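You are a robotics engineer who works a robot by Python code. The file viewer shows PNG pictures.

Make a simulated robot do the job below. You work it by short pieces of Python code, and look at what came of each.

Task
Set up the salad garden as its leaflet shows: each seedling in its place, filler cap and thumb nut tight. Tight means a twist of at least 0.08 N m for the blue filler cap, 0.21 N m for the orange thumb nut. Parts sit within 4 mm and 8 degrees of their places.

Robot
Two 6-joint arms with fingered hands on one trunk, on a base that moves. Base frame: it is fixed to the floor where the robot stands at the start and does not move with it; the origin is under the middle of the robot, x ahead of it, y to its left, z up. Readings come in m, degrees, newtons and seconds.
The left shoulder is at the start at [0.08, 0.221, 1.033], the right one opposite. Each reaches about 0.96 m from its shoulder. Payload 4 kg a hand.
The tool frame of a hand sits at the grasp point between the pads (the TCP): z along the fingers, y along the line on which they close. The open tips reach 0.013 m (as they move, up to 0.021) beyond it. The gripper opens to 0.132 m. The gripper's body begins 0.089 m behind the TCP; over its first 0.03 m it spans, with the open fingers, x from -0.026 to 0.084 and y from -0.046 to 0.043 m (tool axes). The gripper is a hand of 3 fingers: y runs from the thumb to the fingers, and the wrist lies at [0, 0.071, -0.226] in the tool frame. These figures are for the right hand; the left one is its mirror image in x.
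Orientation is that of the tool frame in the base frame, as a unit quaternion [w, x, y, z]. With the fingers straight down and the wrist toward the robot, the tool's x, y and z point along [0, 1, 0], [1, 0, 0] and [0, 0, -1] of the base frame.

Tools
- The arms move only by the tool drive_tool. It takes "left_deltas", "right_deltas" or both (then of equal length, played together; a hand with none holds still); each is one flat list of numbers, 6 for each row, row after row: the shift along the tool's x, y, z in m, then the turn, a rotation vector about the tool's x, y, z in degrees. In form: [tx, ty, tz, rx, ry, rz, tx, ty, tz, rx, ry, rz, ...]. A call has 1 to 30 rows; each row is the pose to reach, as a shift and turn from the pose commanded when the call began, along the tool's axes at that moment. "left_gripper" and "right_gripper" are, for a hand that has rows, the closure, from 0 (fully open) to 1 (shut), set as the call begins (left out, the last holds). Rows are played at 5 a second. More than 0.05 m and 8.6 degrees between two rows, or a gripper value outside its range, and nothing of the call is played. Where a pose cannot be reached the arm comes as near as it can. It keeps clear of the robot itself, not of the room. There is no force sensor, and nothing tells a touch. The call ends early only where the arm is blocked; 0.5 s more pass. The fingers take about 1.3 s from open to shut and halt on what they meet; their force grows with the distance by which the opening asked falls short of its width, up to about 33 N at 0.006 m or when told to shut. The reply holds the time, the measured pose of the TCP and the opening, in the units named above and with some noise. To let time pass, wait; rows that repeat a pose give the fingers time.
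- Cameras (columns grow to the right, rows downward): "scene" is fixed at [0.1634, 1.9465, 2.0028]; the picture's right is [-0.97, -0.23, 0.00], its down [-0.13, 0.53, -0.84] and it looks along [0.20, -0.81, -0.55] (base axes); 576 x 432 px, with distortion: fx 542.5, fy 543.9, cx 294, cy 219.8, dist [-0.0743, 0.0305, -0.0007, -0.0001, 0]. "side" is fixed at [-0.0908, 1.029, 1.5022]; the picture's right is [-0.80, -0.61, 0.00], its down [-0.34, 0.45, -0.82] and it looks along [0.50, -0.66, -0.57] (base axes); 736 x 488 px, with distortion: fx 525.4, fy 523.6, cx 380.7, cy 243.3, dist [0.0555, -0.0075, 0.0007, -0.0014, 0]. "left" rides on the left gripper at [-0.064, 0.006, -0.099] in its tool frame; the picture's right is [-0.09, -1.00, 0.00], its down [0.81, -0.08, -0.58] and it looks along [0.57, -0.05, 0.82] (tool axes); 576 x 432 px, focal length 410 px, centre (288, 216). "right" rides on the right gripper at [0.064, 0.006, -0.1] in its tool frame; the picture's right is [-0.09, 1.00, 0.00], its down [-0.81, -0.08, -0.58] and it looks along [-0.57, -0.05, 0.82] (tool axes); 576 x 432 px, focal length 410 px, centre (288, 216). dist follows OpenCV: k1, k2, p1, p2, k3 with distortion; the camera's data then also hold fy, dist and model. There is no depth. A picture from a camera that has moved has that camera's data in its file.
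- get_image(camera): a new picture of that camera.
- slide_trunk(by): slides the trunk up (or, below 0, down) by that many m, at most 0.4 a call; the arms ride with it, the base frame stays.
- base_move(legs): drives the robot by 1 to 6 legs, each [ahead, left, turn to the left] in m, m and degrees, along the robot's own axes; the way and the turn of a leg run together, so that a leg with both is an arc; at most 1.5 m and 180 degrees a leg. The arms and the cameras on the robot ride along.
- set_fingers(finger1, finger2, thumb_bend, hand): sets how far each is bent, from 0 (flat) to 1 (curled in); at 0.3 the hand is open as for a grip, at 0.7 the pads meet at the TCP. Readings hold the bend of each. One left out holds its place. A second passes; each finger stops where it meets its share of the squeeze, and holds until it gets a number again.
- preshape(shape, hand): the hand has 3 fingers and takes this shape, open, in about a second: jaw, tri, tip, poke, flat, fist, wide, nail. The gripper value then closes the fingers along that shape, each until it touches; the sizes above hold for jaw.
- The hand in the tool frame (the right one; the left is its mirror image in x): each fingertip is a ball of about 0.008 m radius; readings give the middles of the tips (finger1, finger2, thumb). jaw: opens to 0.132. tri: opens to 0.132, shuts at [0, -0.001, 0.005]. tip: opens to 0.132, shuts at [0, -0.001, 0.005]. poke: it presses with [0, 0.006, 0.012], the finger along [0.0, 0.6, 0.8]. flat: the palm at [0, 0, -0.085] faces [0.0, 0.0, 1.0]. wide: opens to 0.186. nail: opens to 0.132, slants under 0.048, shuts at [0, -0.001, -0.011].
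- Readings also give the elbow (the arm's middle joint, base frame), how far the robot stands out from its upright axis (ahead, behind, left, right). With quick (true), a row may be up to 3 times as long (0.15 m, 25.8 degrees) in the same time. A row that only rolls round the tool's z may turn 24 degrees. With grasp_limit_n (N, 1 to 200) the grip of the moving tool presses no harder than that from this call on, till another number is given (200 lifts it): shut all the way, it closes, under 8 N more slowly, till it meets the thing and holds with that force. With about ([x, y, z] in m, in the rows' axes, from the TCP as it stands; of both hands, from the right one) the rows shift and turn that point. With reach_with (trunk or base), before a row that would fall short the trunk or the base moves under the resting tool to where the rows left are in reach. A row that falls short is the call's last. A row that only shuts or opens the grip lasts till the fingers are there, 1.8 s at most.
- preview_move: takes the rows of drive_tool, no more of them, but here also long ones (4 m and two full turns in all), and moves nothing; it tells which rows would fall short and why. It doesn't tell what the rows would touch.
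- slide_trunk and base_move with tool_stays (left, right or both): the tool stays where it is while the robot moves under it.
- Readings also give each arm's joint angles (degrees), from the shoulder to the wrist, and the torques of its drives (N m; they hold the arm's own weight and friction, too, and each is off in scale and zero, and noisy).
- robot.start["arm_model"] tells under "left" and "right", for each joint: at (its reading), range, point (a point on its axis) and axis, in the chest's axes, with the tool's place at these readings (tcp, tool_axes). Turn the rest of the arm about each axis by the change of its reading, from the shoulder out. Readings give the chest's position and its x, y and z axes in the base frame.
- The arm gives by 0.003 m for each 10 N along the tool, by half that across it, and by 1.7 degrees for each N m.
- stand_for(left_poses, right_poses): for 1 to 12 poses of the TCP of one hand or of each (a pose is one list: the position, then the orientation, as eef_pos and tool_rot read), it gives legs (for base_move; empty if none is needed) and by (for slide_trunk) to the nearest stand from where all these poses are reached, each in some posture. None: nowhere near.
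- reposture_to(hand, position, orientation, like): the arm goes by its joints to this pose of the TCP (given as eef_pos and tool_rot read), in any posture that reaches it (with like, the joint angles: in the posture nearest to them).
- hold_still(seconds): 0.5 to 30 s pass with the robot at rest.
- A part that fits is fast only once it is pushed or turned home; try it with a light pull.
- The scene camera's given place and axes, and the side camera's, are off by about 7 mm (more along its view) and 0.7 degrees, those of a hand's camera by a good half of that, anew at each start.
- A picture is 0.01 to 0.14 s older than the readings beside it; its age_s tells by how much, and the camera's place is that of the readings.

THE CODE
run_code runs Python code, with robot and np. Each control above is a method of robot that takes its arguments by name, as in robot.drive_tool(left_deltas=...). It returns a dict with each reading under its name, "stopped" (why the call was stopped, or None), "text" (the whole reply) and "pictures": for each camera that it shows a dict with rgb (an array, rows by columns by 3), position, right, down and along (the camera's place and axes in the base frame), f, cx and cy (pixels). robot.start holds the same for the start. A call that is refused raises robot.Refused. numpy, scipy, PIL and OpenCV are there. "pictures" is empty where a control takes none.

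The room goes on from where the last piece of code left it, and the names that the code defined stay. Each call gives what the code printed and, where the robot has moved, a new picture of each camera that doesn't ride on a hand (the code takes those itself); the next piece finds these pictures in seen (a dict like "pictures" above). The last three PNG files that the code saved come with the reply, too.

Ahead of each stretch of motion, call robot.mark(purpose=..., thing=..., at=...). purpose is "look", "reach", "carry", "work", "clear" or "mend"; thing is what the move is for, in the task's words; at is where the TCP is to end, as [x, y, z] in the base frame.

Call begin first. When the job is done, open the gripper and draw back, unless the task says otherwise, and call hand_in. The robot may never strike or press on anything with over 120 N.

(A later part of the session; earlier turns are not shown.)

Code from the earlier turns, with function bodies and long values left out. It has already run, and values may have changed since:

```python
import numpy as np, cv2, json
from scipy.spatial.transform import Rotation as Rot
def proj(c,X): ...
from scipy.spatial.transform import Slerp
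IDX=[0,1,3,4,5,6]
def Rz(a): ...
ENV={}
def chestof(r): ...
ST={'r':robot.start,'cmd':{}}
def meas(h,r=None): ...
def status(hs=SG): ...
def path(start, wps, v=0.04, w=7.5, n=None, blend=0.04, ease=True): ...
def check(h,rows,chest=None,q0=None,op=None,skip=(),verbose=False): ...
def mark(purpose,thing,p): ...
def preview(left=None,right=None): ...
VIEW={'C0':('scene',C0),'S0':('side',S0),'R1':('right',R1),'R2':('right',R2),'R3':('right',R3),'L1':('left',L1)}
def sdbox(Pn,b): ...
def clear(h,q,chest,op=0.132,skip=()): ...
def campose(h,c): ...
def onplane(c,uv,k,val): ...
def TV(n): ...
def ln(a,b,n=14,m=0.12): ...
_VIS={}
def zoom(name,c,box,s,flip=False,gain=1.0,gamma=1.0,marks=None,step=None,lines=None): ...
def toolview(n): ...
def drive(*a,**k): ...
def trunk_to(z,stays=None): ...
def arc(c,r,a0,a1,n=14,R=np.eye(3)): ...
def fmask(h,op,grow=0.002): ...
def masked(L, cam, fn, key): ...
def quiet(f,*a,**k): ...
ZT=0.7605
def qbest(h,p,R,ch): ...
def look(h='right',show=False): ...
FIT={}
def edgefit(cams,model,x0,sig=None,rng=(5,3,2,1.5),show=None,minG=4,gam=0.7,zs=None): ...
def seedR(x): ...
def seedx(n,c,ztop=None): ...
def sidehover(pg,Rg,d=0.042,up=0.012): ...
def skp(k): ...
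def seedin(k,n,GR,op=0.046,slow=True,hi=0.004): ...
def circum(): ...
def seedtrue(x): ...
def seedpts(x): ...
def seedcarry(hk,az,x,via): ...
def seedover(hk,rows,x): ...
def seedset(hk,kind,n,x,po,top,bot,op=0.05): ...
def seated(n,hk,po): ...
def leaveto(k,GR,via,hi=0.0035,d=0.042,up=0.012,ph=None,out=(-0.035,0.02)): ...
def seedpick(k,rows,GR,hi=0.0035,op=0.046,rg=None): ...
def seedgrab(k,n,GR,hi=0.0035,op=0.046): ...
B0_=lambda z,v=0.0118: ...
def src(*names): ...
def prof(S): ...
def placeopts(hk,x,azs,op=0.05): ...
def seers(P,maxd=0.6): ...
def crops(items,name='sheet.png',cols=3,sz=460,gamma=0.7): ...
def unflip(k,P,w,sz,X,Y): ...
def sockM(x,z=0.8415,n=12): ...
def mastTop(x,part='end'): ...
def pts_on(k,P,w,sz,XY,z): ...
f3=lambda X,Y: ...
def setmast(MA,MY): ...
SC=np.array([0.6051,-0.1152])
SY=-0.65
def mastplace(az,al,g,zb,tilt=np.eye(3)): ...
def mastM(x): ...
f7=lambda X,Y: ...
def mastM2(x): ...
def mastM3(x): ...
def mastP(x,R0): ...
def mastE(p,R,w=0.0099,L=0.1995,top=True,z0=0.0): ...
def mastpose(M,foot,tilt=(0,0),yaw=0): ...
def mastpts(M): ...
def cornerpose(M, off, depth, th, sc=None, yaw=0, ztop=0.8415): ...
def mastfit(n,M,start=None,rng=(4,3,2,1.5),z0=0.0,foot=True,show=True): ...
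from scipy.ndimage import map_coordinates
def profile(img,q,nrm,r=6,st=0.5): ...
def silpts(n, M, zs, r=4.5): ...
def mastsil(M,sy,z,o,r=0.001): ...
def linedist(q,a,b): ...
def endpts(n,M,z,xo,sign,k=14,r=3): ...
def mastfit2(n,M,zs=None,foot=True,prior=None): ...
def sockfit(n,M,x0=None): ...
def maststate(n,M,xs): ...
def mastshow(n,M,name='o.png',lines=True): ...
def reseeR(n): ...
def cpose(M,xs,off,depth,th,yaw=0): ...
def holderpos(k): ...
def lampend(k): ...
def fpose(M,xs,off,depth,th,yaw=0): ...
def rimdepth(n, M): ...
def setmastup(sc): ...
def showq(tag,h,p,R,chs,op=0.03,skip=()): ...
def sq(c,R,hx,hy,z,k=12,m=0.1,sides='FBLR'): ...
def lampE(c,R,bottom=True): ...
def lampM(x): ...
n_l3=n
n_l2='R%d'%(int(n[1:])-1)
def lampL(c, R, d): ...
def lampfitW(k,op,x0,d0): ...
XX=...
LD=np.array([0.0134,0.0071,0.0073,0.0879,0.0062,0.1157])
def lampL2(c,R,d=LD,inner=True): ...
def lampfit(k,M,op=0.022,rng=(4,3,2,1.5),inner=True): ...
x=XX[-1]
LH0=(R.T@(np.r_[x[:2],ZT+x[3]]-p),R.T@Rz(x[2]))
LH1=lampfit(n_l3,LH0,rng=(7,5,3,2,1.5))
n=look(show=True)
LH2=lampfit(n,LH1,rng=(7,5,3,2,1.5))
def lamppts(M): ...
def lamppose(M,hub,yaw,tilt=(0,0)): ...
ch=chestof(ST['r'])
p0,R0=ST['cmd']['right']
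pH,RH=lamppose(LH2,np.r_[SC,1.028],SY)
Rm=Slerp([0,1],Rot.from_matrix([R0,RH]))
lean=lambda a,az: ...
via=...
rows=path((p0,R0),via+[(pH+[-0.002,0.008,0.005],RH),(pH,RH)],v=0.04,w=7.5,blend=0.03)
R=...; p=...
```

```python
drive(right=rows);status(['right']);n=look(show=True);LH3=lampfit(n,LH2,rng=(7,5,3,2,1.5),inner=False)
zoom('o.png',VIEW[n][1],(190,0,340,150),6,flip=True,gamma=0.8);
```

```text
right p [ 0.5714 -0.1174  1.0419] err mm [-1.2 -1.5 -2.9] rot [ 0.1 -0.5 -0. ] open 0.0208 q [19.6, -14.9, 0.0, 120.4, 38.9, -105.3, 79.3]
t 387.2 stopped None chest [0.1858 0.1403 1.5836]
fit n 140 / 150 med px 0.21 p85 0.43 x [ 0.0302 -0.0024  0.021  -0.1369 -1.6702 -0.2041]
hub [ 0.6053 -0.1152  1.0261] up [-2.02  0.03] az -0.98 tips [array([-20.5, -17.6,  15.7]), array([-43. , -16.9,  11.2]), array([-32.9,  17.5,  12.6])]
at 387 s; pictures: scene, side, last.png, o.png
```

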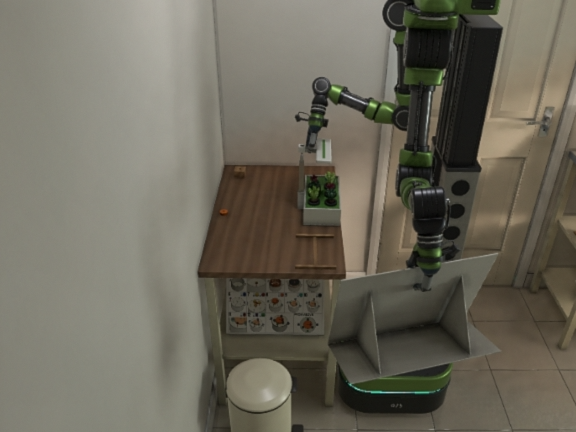

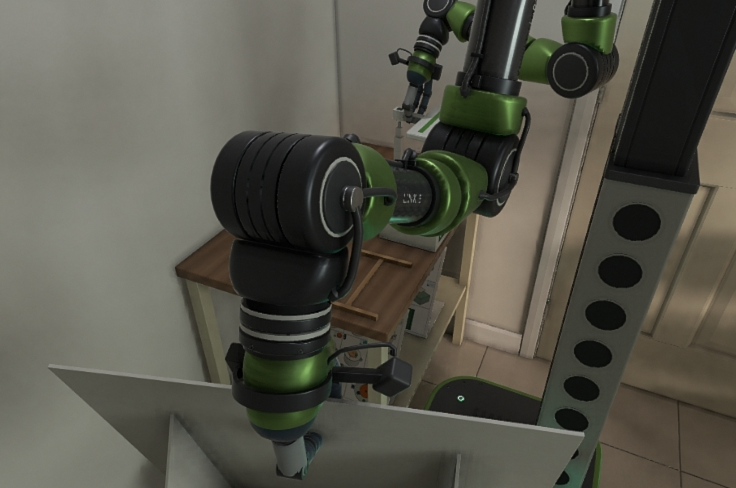

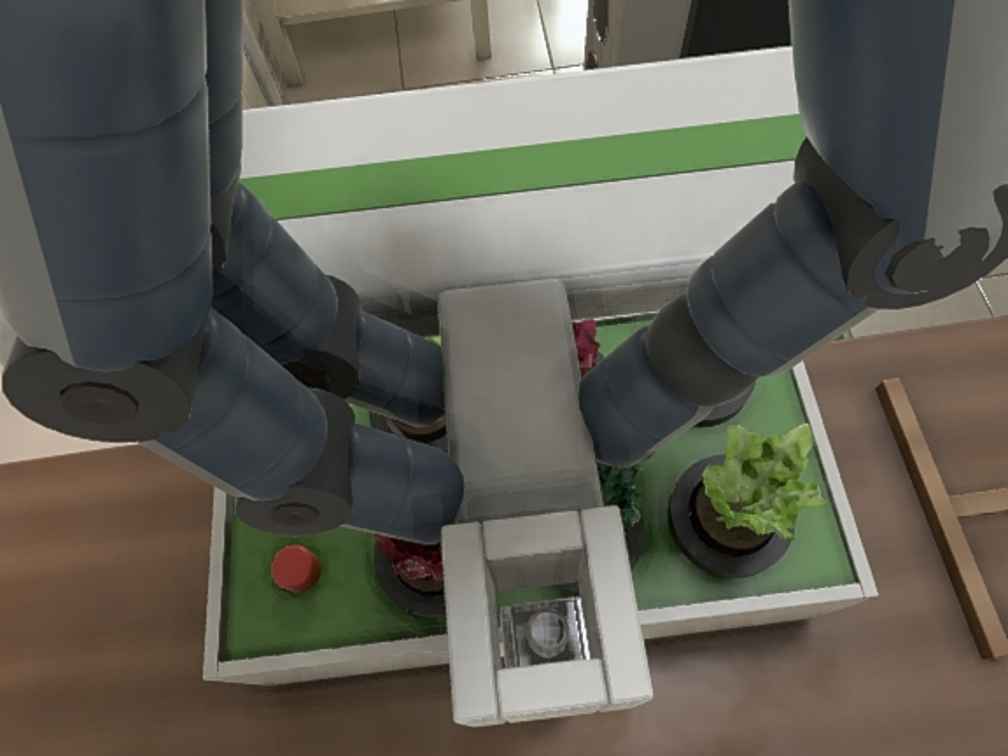

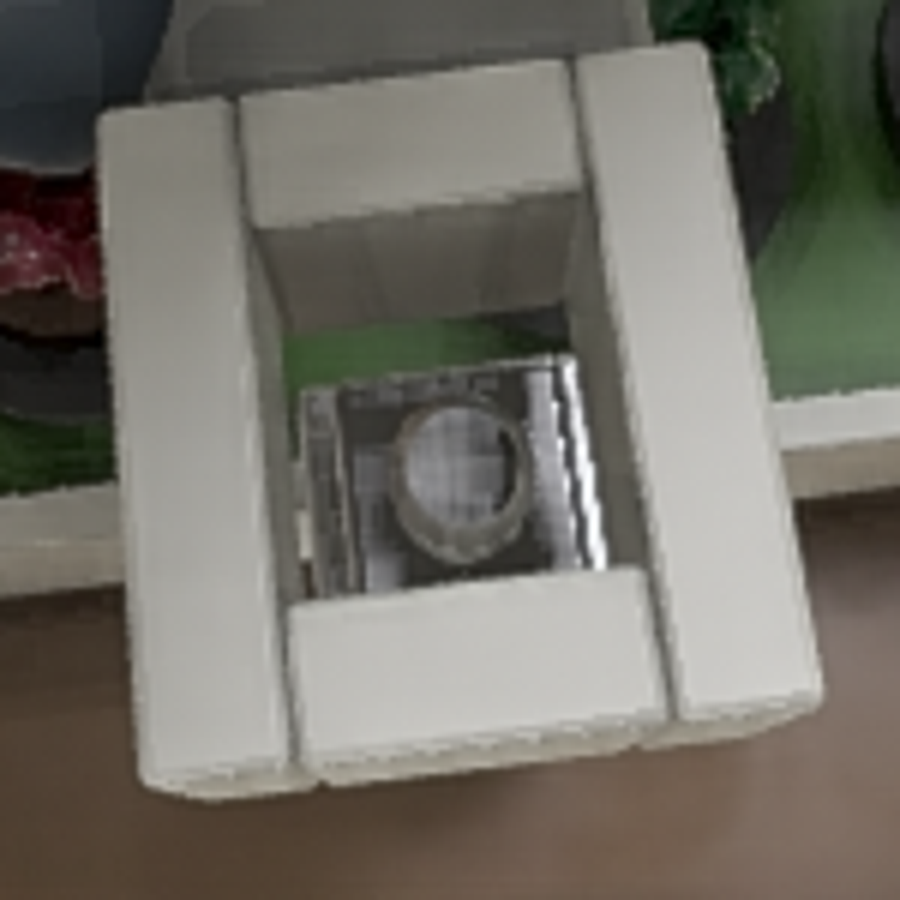

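```python
def lampL2(c,R,d=LD,inner=True):
    Q=lambda p,q,k,m=0.03:ln(c+R@np.array(p),c+R@np.array(q),k,m)
    return sq(c,R,d[0],d[0],0.0233,k=14,sides='LR')+sq(c,R,d[1],d[1],0.0233,k=10,m=0.15,sides='FB')+(sq(c,R,d[2],d[2],0.0,k=10,m=0.15,sides='B') if inner else [])+[Q((-d[3]+s*d[4],-0.07,0.0162),(-d[3]+s*d[4],0.07,0.0162),40) for s in(1,-1)]+[Q((-d[5],-0.08,0.015),(-d[5],0.08,0.015),40)]
lampfit(n_l3,LH1,rng=(3,2,1.5))
LH3=lampfit(n,LH3,rng=(3,2,1.5));tv=TV(n)
ZSH=0.9805;ZSP=1.004;ZST=1.0165
def topM(x):
    R=Rz(SY);c=np.r_[x[:2],0];Q=lambda p,q,k:ln(c+R@np.array(p),c+R@np.array(q),k,0.05)
    return [arc(np.r_[x[:2],ZST],x[2],0,360,24),Q((-0.0069,-0.006,ZSP),(-0.0069,0.006,ZSP),10)]
xt=edgefit([tv],lambda x,i:topM(x),np.r_[SC,0.003],rng=(4,3,2,1.5),minG=2)
def lampshow(n,M,xt,name='o.png'):
    tv=TV(n);tt=toolview(n);c=np.r_[xt[:2],0]
    L=[np.atleast_2d(proj(tt,l)) for l in lampL2(*M)+sq(M[0],M[1],LD[2],LD[2],0,m=0,sides='LR')]+[np.atleast_2d(proj(tv,l)) for l in topM(xt)+sq(c,Rz(SY),0.007,0.007,ZSP,m=0.3,sides='LR')+sq(c,Rz(SY),0.01,0.01,ZSH,m=0.3,sides='LR')]
    u,v=np.ravel(proj(tt,M[0]));zoom(name,VIEW[n][1],(u-62,v-62,u+62,v+62),8,flip=True,gamma=0.8,lines=L)
lampshow(n,LH3,xt)
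```

```text
fit n 148 / 154 med px 0.18 p85 0.35 x [ 0.0284 -0.0029  0.024   0.0504 -0.0483 -0.0441]
hub [0.7821 0.2737 0.759 ] up [0.05 0.1 ] az 88.64 tips [array([-20.7, -18.2,  17. ]), array([-42.7, -17.5,  10.6]), array([-32.8,  16.9,  13.3])]
fit n 141 / 155 med px 0.2 p85 0.41 x [ 0.0301 -0.0024  0.0212  0.0184  0.0549 -0.0359]
hub [ 0.6052 -0.1152  1.0259] up [-1.96  0.01] az -1.01 tips [array([-20.4, -17.6,  15.9]), array([-42.9, -17. ,  11.4]), array([-32.8,  17.4,  12.8])]
fit n 23 / 34 med px 0.24 p85 0.78 x [ 0.6066 -0.1144  0.0032]
at 387 s; pictures: o.png
```

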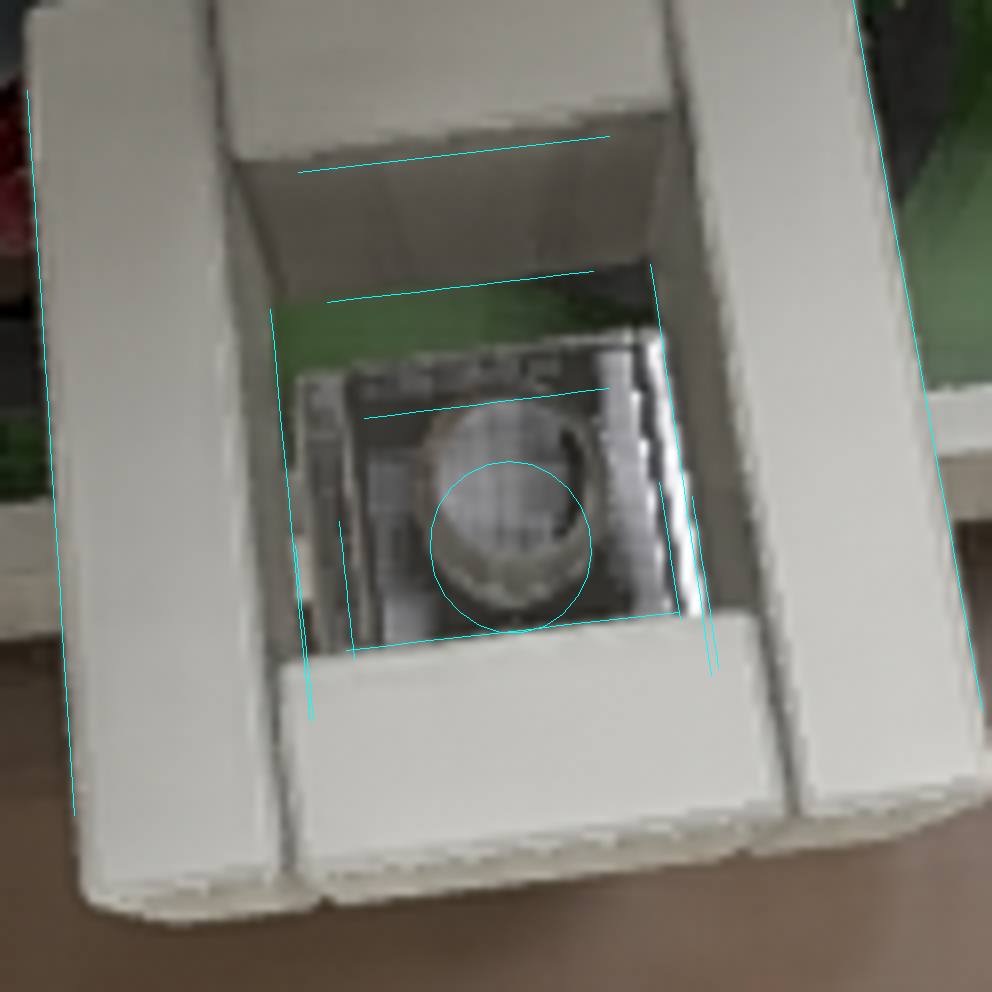

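```python
tt=toolview(n);u,v=np.ravel(proj(tt,LH3[0]));x0_,y0_,x1_,y1_=[int(b) for b in(u-62,v-62,u+62,v+62)]
uz=lambda X,Y:(x1_-0.5-(X+0.5)/8,y1_-0.5-(Y+0.5)/8)
print('stud top',onplane(tv,uz(507,473),2,ZST),'near edge',onplane(tv,uz(480,357),2,ZSP),onplane(tv,uz(480,357),2,ZSH),'sides spigot',onplane(tv,uz(347,500),2,ZSP),onplane(tv,uz(648,470),2,ZSP),'shoulder',onplane(tv,uz(303,440),2,ZSH),onplane(tv,uz(662,370),2,ZSH))
def topM(x):
    R=Rz(SY);c=np.r_[x[:2],0];Q=lambda p,q,k:ln(c+R@np.array(p),c+R@np.array(q),k,0.05)
    return [arc(np.r_[x[:2],ZST],x[2],0,360,24),Q((-0.0069,-0.006,ZSP),(-0.0069,0.006,ZSP),10)]
xt=edgefit([tv],lambda x,i:topM(x),np.r_[onplane(tv,uz(507,473),2,ZST)[:2],0.0029],rng=(1.5,1.5,1.2),minG=1.5);lampshow(n,LH3,xt)
print(tv['position'])
```

```text
stud top [ 0.6039 -0.1141  1.0165] near edge [ 0.5977 -0.1143  1.004 ] [ 0.5947 -0.1139  0.9805] sides spigot [ 0.6029 -0.1209  1.004 ] [ 0.6034 -0.1078  1.004 ] shoulder [ 0.5976 -0.1234  0.9805] [ 0.5965 -0.1049  0.9805]
fit n 32 / 34 med px 0.2 p85 0.47 x [ 0.6041 -0.114   0.003 ]
[ 0.6171 -0.1171  1.1548]
at 387 s; pictures: o.png
```

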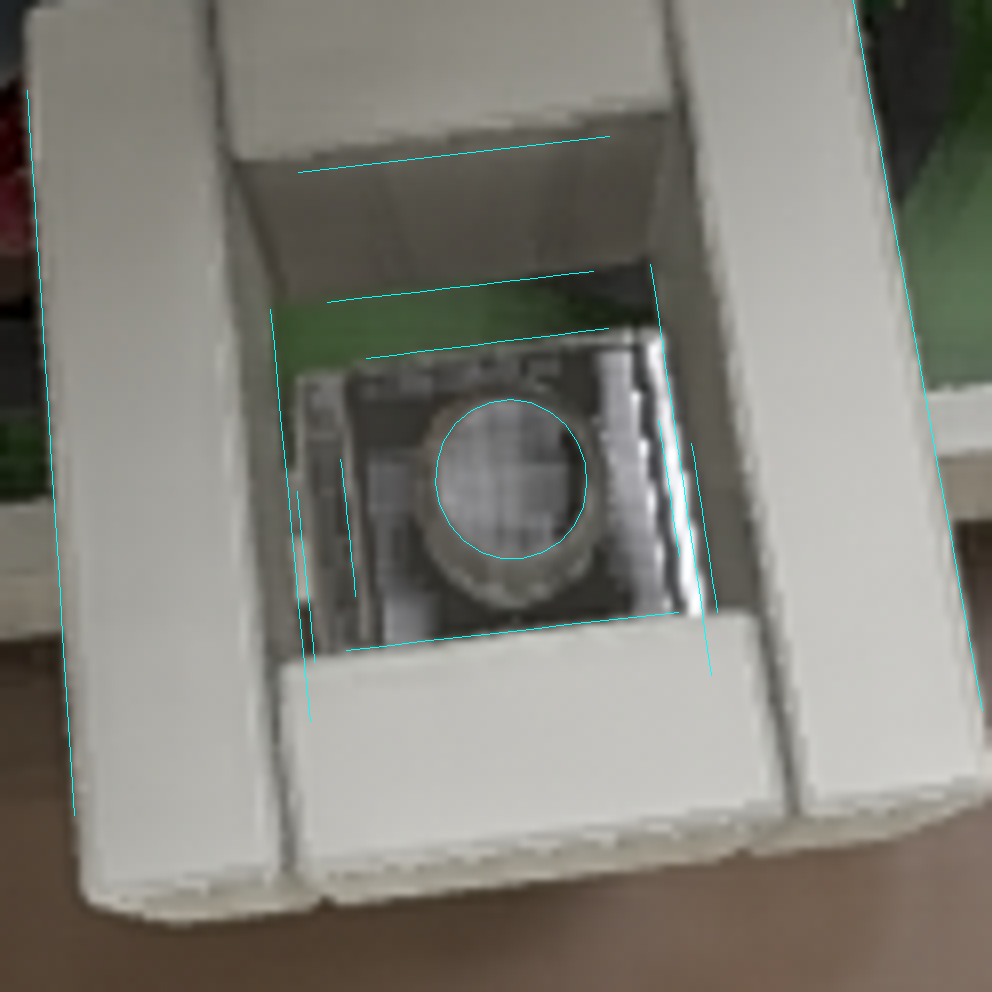

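```python
ZSP=1.0041;HS=0.0069;HH=0.0072
def hubpose(M,mt,off,depth,th,yaw=0):
    # the hole's lowest corner (near right) lies off[] outside the spigot's near right corner and depth below its top
    Rw=Rot.from_rotvec(np.radians([th[0],-th[1],0])).as_matrix()@Rz(SY+yaw)
    c=np.r_[mt[:2],ZSP-depth]+Rz(SY)@[-HS-off[0],-HS-off[1],0];hub=c-Rw@[-HH,-HH,0];R=Rw@M[1].T;return hub-R@M[0],R
def hubstate(n,M,mt):
    p,R=campose('right',VIEW[n][1]);f=p+R@M[0];Rw=R@M[1];Rs=Rz(SY);c=np.r_[mt[:2],ZSP]
    cs={k:(Rs.T@(f+Rw@[a*HH,b*HH,0]-c)*1000).round(1).tolist() for k,a,b in(('nearR',-1,-1),('nearL',-1,1),('farR',1,-1),('farL',1,1))}
    print('hole corners',cs,'centre',(Rs.T@(f-c)*1000).round(1),'rot',np.degrees(Rot.from_matrix(Rs.T@Rw).as_rotvec()).round(2),'reading-picture z',round((meas('right')[0][2]-p[2])*1000,1))
def lampL2(c,R,d=LD,inner=True):
    Q=lambda p,q,k,m=0.03:ln(c+R@np.array(p),c+R@np.array(q),k,m)
    return sq(c,R,d[0],d[0],0.0233,k=14,sides='LR')+sq(c,R,d[1],d[1],0.0233,k=10,m=0.15,sides='F')+sq(c,R,0.00755,0.0071,0.0233,k=10,m=0.15,sides='B')+[Q((-d[3]+s*d[4],-0.07,0.0162),(-d[3]+s*d[4],0.07,0.0162),40) for s in(1,-1)]+[Q((-d[5],-0.08,0.015),(-d[5],0.08,0.015),40)]
lampfit(n_l3,LH1,rng=(3,2,1.5));LH3=lampfit(n,LH3,rng=(3,2,1.5))
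mt=np.array([0.6042,-0.1141]);hubstate(n,LH3,mt);reseeR(n);p0,R0=ST['cmd']['right']
rows=[hubpose(LH3,mt,(o,o),d,t) for o,d,t in((0.0004,-0.018,(1.5,3)),(0.0006,-0.012,(4,4.5)),(0.001,-0.006,(6,5.7)),(0.0012,-0.0022,(6.5,6)),(0.0012,-0.001,(6.5,6)))]
check('right',rows,skip=('mast','spig','stud'))
drive(right=rows);status(['right']);n=look(show=True);LH4=lampfit(n,LH3,rng=(5,3,2,1.5))
def studfit(n,mt,rng=(2,1.5,1.2)):
    tv=TV(n);best=None
    for du in np.arange(-0.003,0.0031,0.001):
        for dv in np.arange(-0.003,0.0031,0.001):
            try:x=quiet(edgefit,[tv],lambda x,i:[arc(np.r_[x[:2],ZST],0.003,0,360,28)],np.r_[mt[:2]]+[du,dv],rng=rng,minG=1.5)
            except Exception: continue
            g=np.asarray(tv['rgb'],float);sm=lambda r:map_coordinates(g[...,2]-0*g[...,0],np.atleast_2d(proj(tv,arc(np.r_[x,ZST],r,0,350,36)))[:,::-1].T,order=1)
            sc_=np.median(sm(0.0023)-sm(0.0036))*FIT['n']/FIT['N']
            if best is None or sc_>best[0]:best=(sc_,x,dict(FIT))
    print('stud',best);return best[1]
mt2=studfit(n,mt);hubstate(n,LH4,mt2);lampshow(n,LH4,np.r_[mt2,0.003])
```

```text
fit n 142 / 144 med px 0.19 p85 0.37 x [ 0.0285 -0.0029  0.024  -0.0234 -0.0158  0.074 ]
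hub [0.7821 0.2738 0.759 ] up [-0.03  0.14] az 88.76 tips [array([-20.8, -18.1,  17. ]), array([-42.8, -17.4,  10.6]), array([-32.9,  17. ,  13.3])]
fit n 140 / 145 med px 0.21 p85 0.41 x [ 0.0302 -0.0024  0.021  -0.0327 -0.081   0.0516]
hub [ 0.6052 -0.1152  1.0261] up [-2.04  0.04] az -0.96 tips [array([-20.5, -17.6,  15.7]), array([-43. , -16.9,  11.2]), array([-32.8,  17.5,  12.7])]
hole corners {'nearR': [-6.2, -8.3, 21.7], 'nearL': [-6.1, 6.1, 21.7], 'farR': [8.2, -8.4, 22.2], 'farL': [8.3, 6.0, 22.2]} centre [ 1.  -1.1 22. ] rot [-0.01 -2.04 -0.31] reading-picture z 0.2
right rows 5 clear (0.1, 'sBM_lv', 'finger', 4) joint margin 10.0 max step 3.0 end q [  26.  -16.    0.  116.   46. -104.   71.]
right p [ 0.5697 -0.118   1.0194] err mm [ 0.8 -0.5 -0.4] rot [ 0.1  0.3 -0.1] open 0.021 q [26.0, -16.2, 0.0, 115.9, 45.6, -103.7, 70.8]
t 388.6 stopped None chest [0.1859 0.1402 1.5836]
fit n 143 / 145 med px 0.19 p85 0.42 x [ 0.03   -0.0025  0.0211 -0.2346  0.1186 -0.2312]
hub [ 0.6054 -0.1164  1.006 ] up [-5.68 -6.14] az -1.2 tips [array([-20.3, -17.9,  15.7]), array([-44.6, -17.3,  11.1]), array([-32.8,  17.1,  12.8])]
stud (np.float64(189.39488598904921), array([ 0.6054, -0.1157]), {'n': 28, 'N': 28, 'med': 0.26, 'p85': 0.38})
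hole corners {'nearR': [-7.1, -7.8, 0.4], 'nearL': [-7.1, 6.6, 1.9], 'farR': [7.3, -7.9, 1.8], 'farL': [7.3, 6.4, 3.3]} centre [ 0.1 -0.7  1.9] rot [ 6.24 -5.61 -0.25] reading-picture z 0.1
at 389 s; pictures: scene, side, last.png, o.png
```

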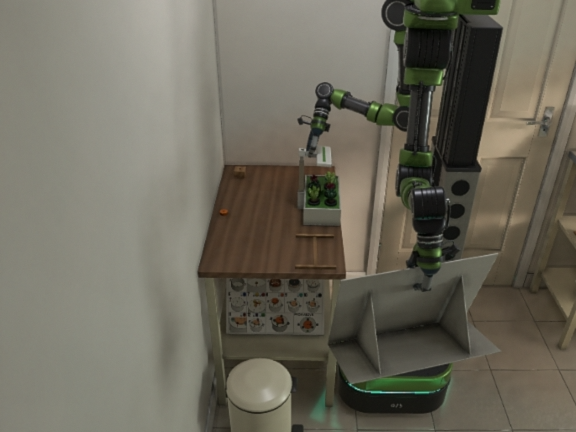

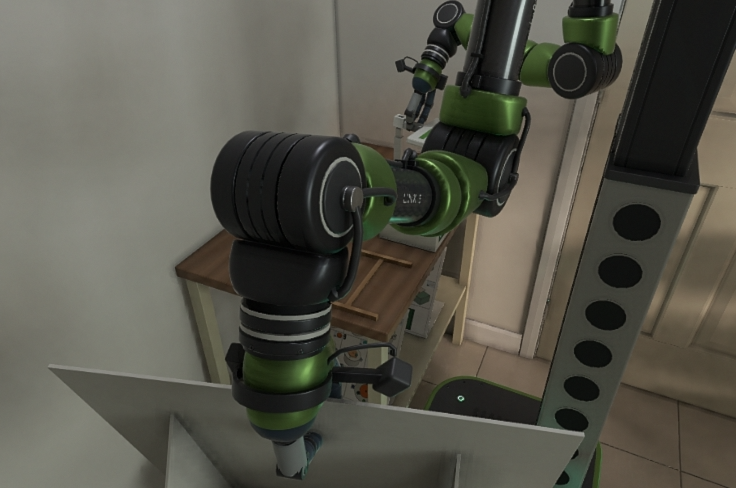

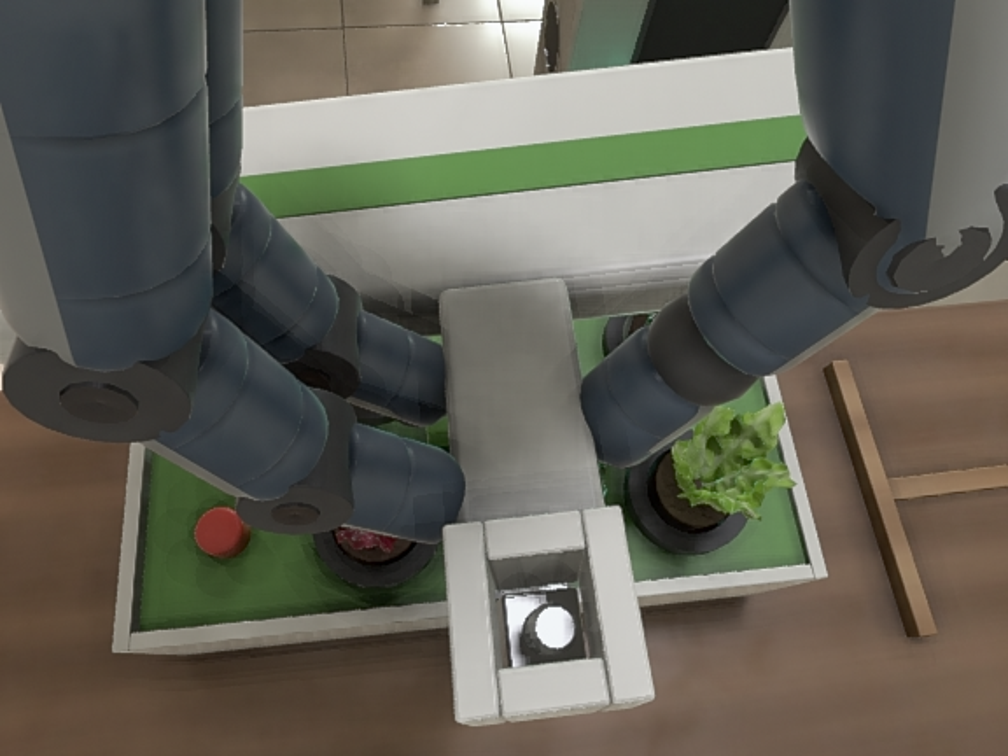

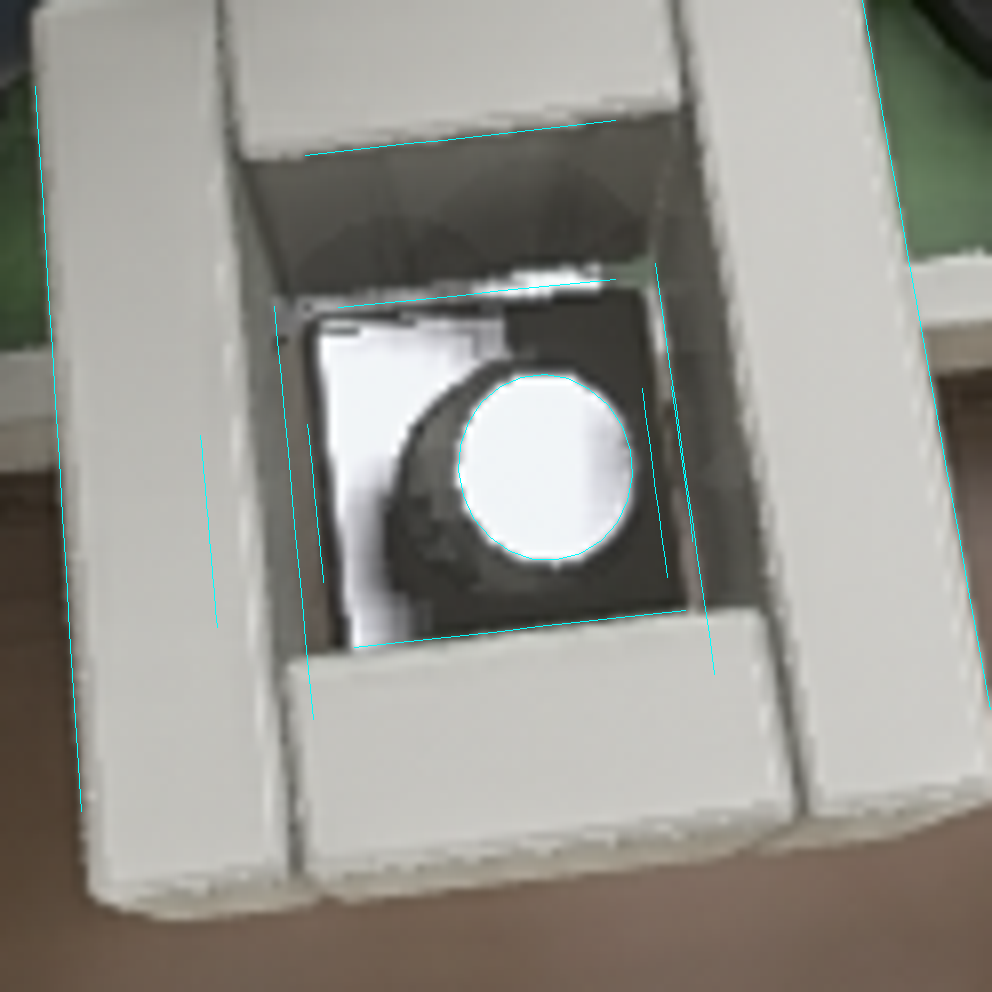

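```python
reseeR(n)
rows=[hubpose(LH4,mt2,np.array(o)/1000,d/1000,t) for o,d,t in(((0.7,0.9),0.2,(6.2,5.6)),((0.7,0.8),1.0,(6.2,5.6)),((0.1,0.1),1.6,(6.2,5.6)),((-0.5,-0.7),2.4,(6,5.4)),((-0.5,-0.7),4.0,(5,4.5)))]
drive(right=rows);status(['right']);print(ST['r']['right_joint torques']);n=look(show=True);LH5=lampfit(n,LH4,rng=(5,3,2,1.5))
mt3=studfit(n,mt2);hubstate(n,LH5,mt3);lampshow(n,LH5,np.r_[mt3,0.003])
```

```text
right p [ 0.5709 -0.1163  1.0158] err mm [-1.3  0.9  0.5] rot [ 0.1 -0.1  0.4] open 0.0211 q [24.5, -15.8, 0.0, 115.5, 44.3, -103.4, 71.5]
t 389.9 stopped None chest [0.1858 0.1403 1.5836]
[-1.39, 5.66, 1.95, 8.13, 0.38, 0.27, -0.07]
fit n 144 / 146 med px 0.14 p85 0.46 x [ 0.0304 -0.0025  0.0204 -0.4516 -1.0777  0.3652]
hub [ 0.6049 -0.1137  1.0017] up [-5.73 -4.66] az -0.28 tips [array([-20.4, -17.8,  15.2]), array([-44.7, -17.1,  11.1]), array([-32.7,  17.3,  12.8])]
stud (np.float64(198.52626324792732), array([ 0.6047, -0.1142]), {'n': 28, 'N': 28, 'med': 0.18, 'p85': 0.5})
hole corners {'nearR': [-6.8, -6.8, -3.7], 'nearL': [-7.0, 7.6, -2.5], 'farR': [7.5, -6.7, -2.2], 'farL': [7.3, 7.7, -1.1]} centre [ 0.2  0.5 -2.4] rot [ 4.71 -5.72  0.61] reading-picture z 0.9
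at 390 s; pictures: scene, side, last.png, o.png
```

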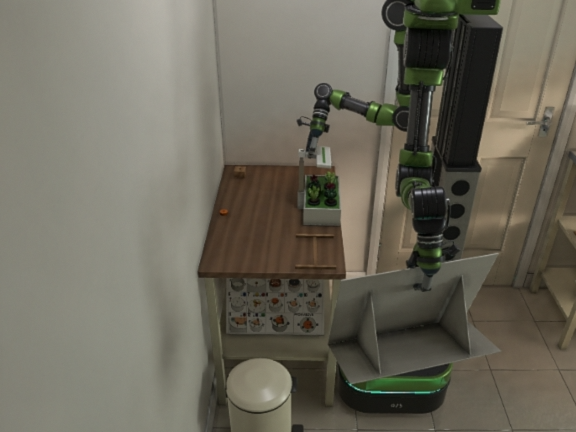

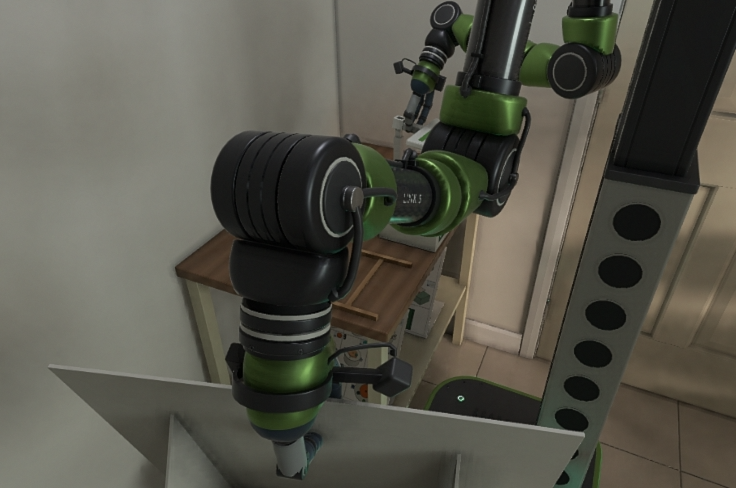

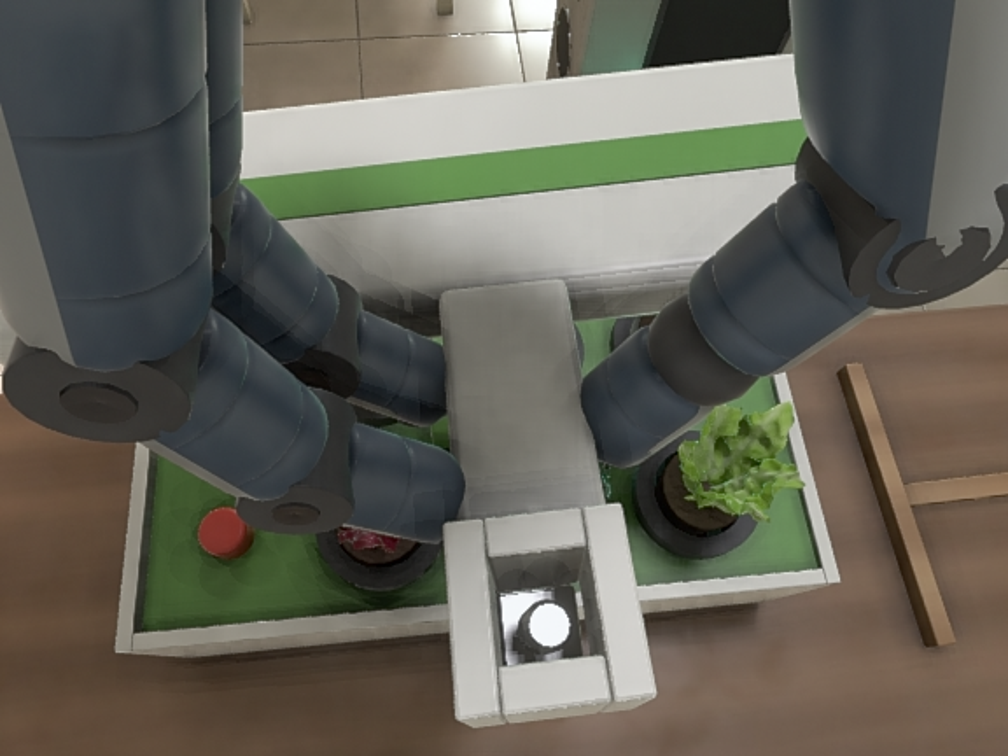

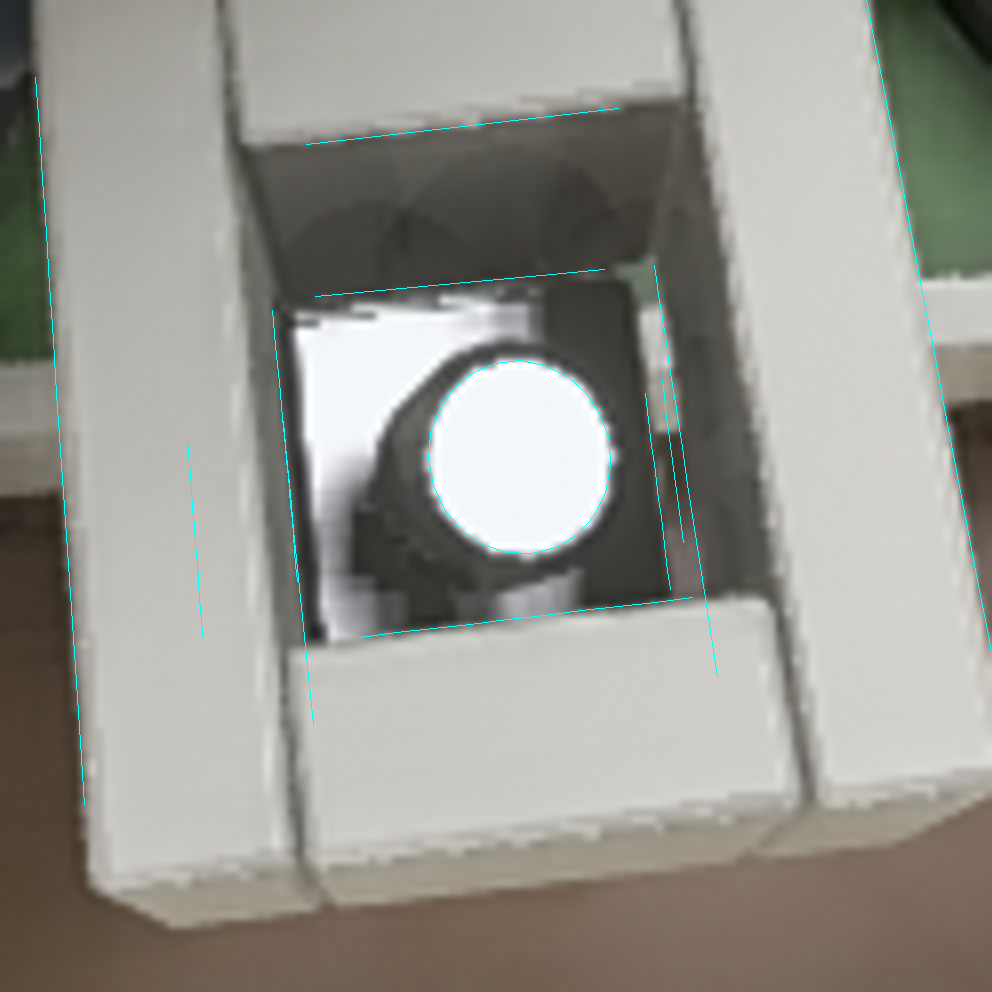

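```python
def hubc(M,mt,off,depth,th,yaw=0):
    Rw=Rot.from_rotvec(np.radians([th[0],-th[1],0])).as_matrix()@Rz(SY+yaw);hub=np.r_[mt[:2],ZSP-depth]+np.r_[off,0];R=Rw@M[1].T;return hub-R@M[0],R
reseeR(n)
rows=[hubc(LH5,mt3,np.array(o)/1000,d/1000,t,y) for o,d,t,y in(((0.2,0.3),3.2,(3.6,4.3),0.4),((0.2,0.1),4.4,(2.3,2.7),0.2),((0.1,0),6.2,(1.1,1.2),0),((0,-0.1),9,(0.3,0.1),0),((0,-0.2),12,(0,-0.4),0))]
check('right',rows,skip=('mast','spig','stud'))
drive(right=rows);status(['right']);print(ST['r']['right_joint torques']);n=look(show=True);LH6=lampfit(n,LH5,rng=(5,3,2,1.5))
mt4=studfit(n,mt3);hubstate(n,LH6,mt4)
```

```text
right rows 5 clear (0.089, 'sBM_lv', 'finger', 4) joint margin 10.8 max step 2.1 end q [  19.  -13.    0.  114.   39. -104.   79.]
right p [ 0.5728 -0.1153  1.0106] err mm [0.6 0.  1.6] rot [ 0.1  0.1 -0.2] open 0.0211 q [19.0, -13.1, 0.0, 113.9, 38.4, -104.1, 78.9]
t 391.2 stopped None chest [0.1859 0.1402 1.5836]
[-1.23, 6.5, 2.12, 8.13, 0.27, 0.11, -0.1]
fit n 143 / 145 med px 0.19 p85 0.36 x [ 0.0299 -0.0024  0.021  -0.1393  0.7728 -0.0348]
hub [ 0.6055 -0.1137  0.9932] up [1.24 0.12] az -0.88 tips [array([-20.2, -17.8,  15.5]), array([-44.6, -17. ,  11.1]), array([-32.5,  17.3,  13.1])]
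stud (np.float64(108.87686528176845), array([ 0.6054, -0.1138]), {'n': 28, 'N': 28, 'med': 0.28, 'p85': 0.52})
hole corners {'nearR': [-7.1, -7.1, -10.8], 'nearL': [-7.1, 7.3, -10.8], 'farR': [7.3, -7.1, -11.1], 'farL': [7.3, 7.3, -11.1]} centre [  0.1   0.1 -10.9] rot [-0.14  1.24 -0.23] reading-picture z -0.2
at 391 s; pictures: scene, side, last.png
```

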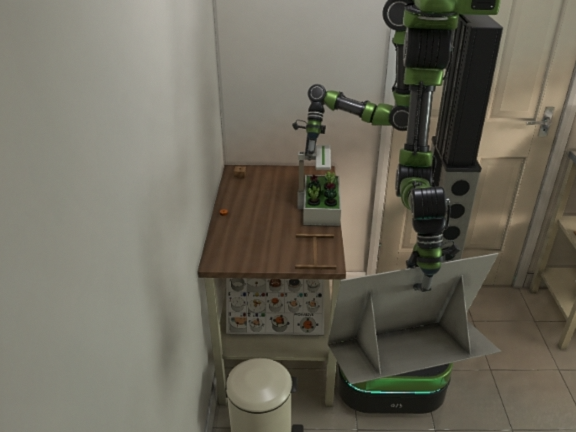

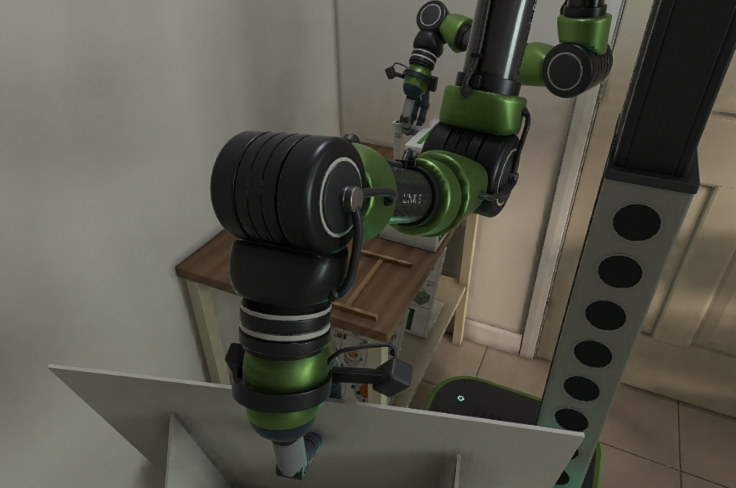

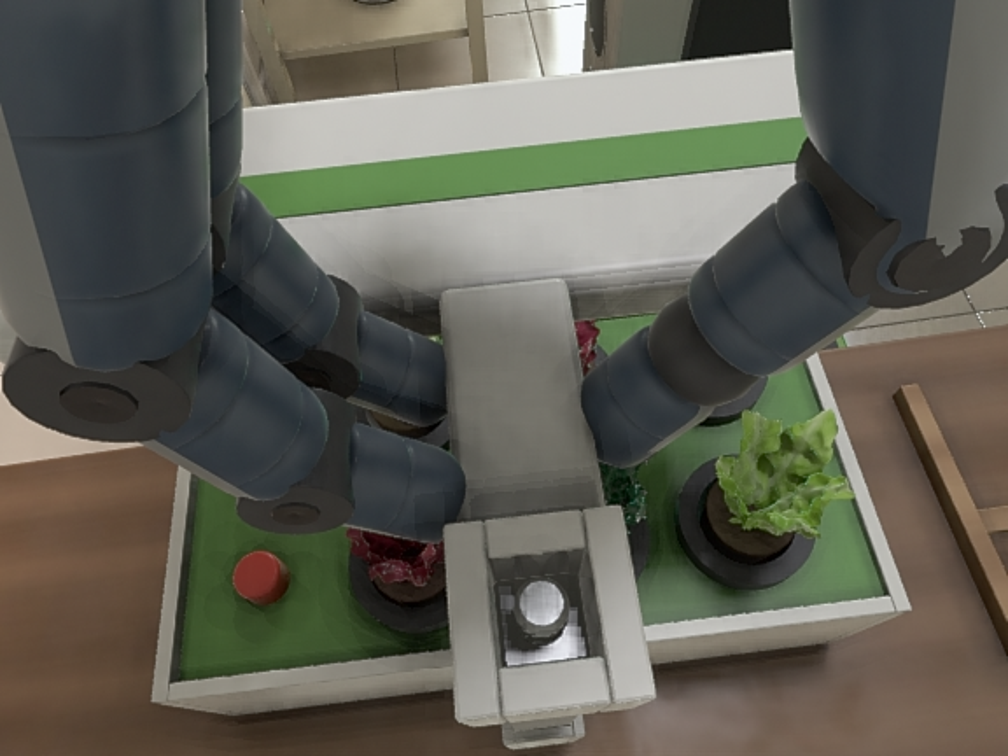

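```python
reseeR(n)
rows=[hubc(LH6,mt4,np.array(o)/1000,d/1000,t,y) for o,d,t,y in(((0,0),13.5,(0,-0.7),0),((0,0),18,(0,-0.3),0),((0,0),22,(0,-0.2),0),((0,0),24.2,(0,-0.2),0),((0,0),25.2,(0,-0.2),0))]
mark('work','lamp',rows[-1][0])
drive(right=rows);status(['right']);print(ST['r']['right_joint torques']);n=look(show=True);LH7=lampfit(n,LH6,rng=(5,3,2,1.5))
mt5=studfit(n,mt4);hubstate(n,LH7,mt5);lampshow(n,LH7,np.r_[mt5,0.003])
```

```text
right p [ 0.573  -0.1161  0.9966] err mm [ 0.1 -1.3  0.7] rot [-0.3  0.1 -0.1] open 0.0212 q [19.4, -13.9, 0.0, 112.1, 38.1, -101.5, 76.4]
t 392.6 stopped None chest [0.1856 0.1404 1.5836]
[-0.95, 4.78, 2.28, 8.48, 0.18, 0.22, -0.04]
fit n 140 / 145 med px 0.22 p85 0.47 x [ 0.0301 -0.0024  0.0204 -0.0278 -1.1553  0.041 ]
hub [ 0.605  -0.116   0.9796] up [-0.97  0.34] az -0.79 tips [array([-19.2, -16.6,  15.1]), array([-44.4, -17. ,  11.4]), array([-32.3,  17.3,  13.1])]
stud (np.float64(134.47978191006763), array([ 0.6051, -0.1156]), {'n': 28, 'N': 28, 'med': 0.09, 'p85': 0.36})
hole corners {'nearR': [-7.3, -7.6, -24.5], 'nearL': [-7.3, 6.8, -24.6], 'farR': [7.1, -7.7, -24.3], 'farL': [7.1, 6.7, -24.4]} centre [ -0.1  -0.4 -24.5] rot [-0.32 -0.98 -0.14] reading-picture z 0.6
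at 393 s; pictures: scene, side, last.png, o.png
```

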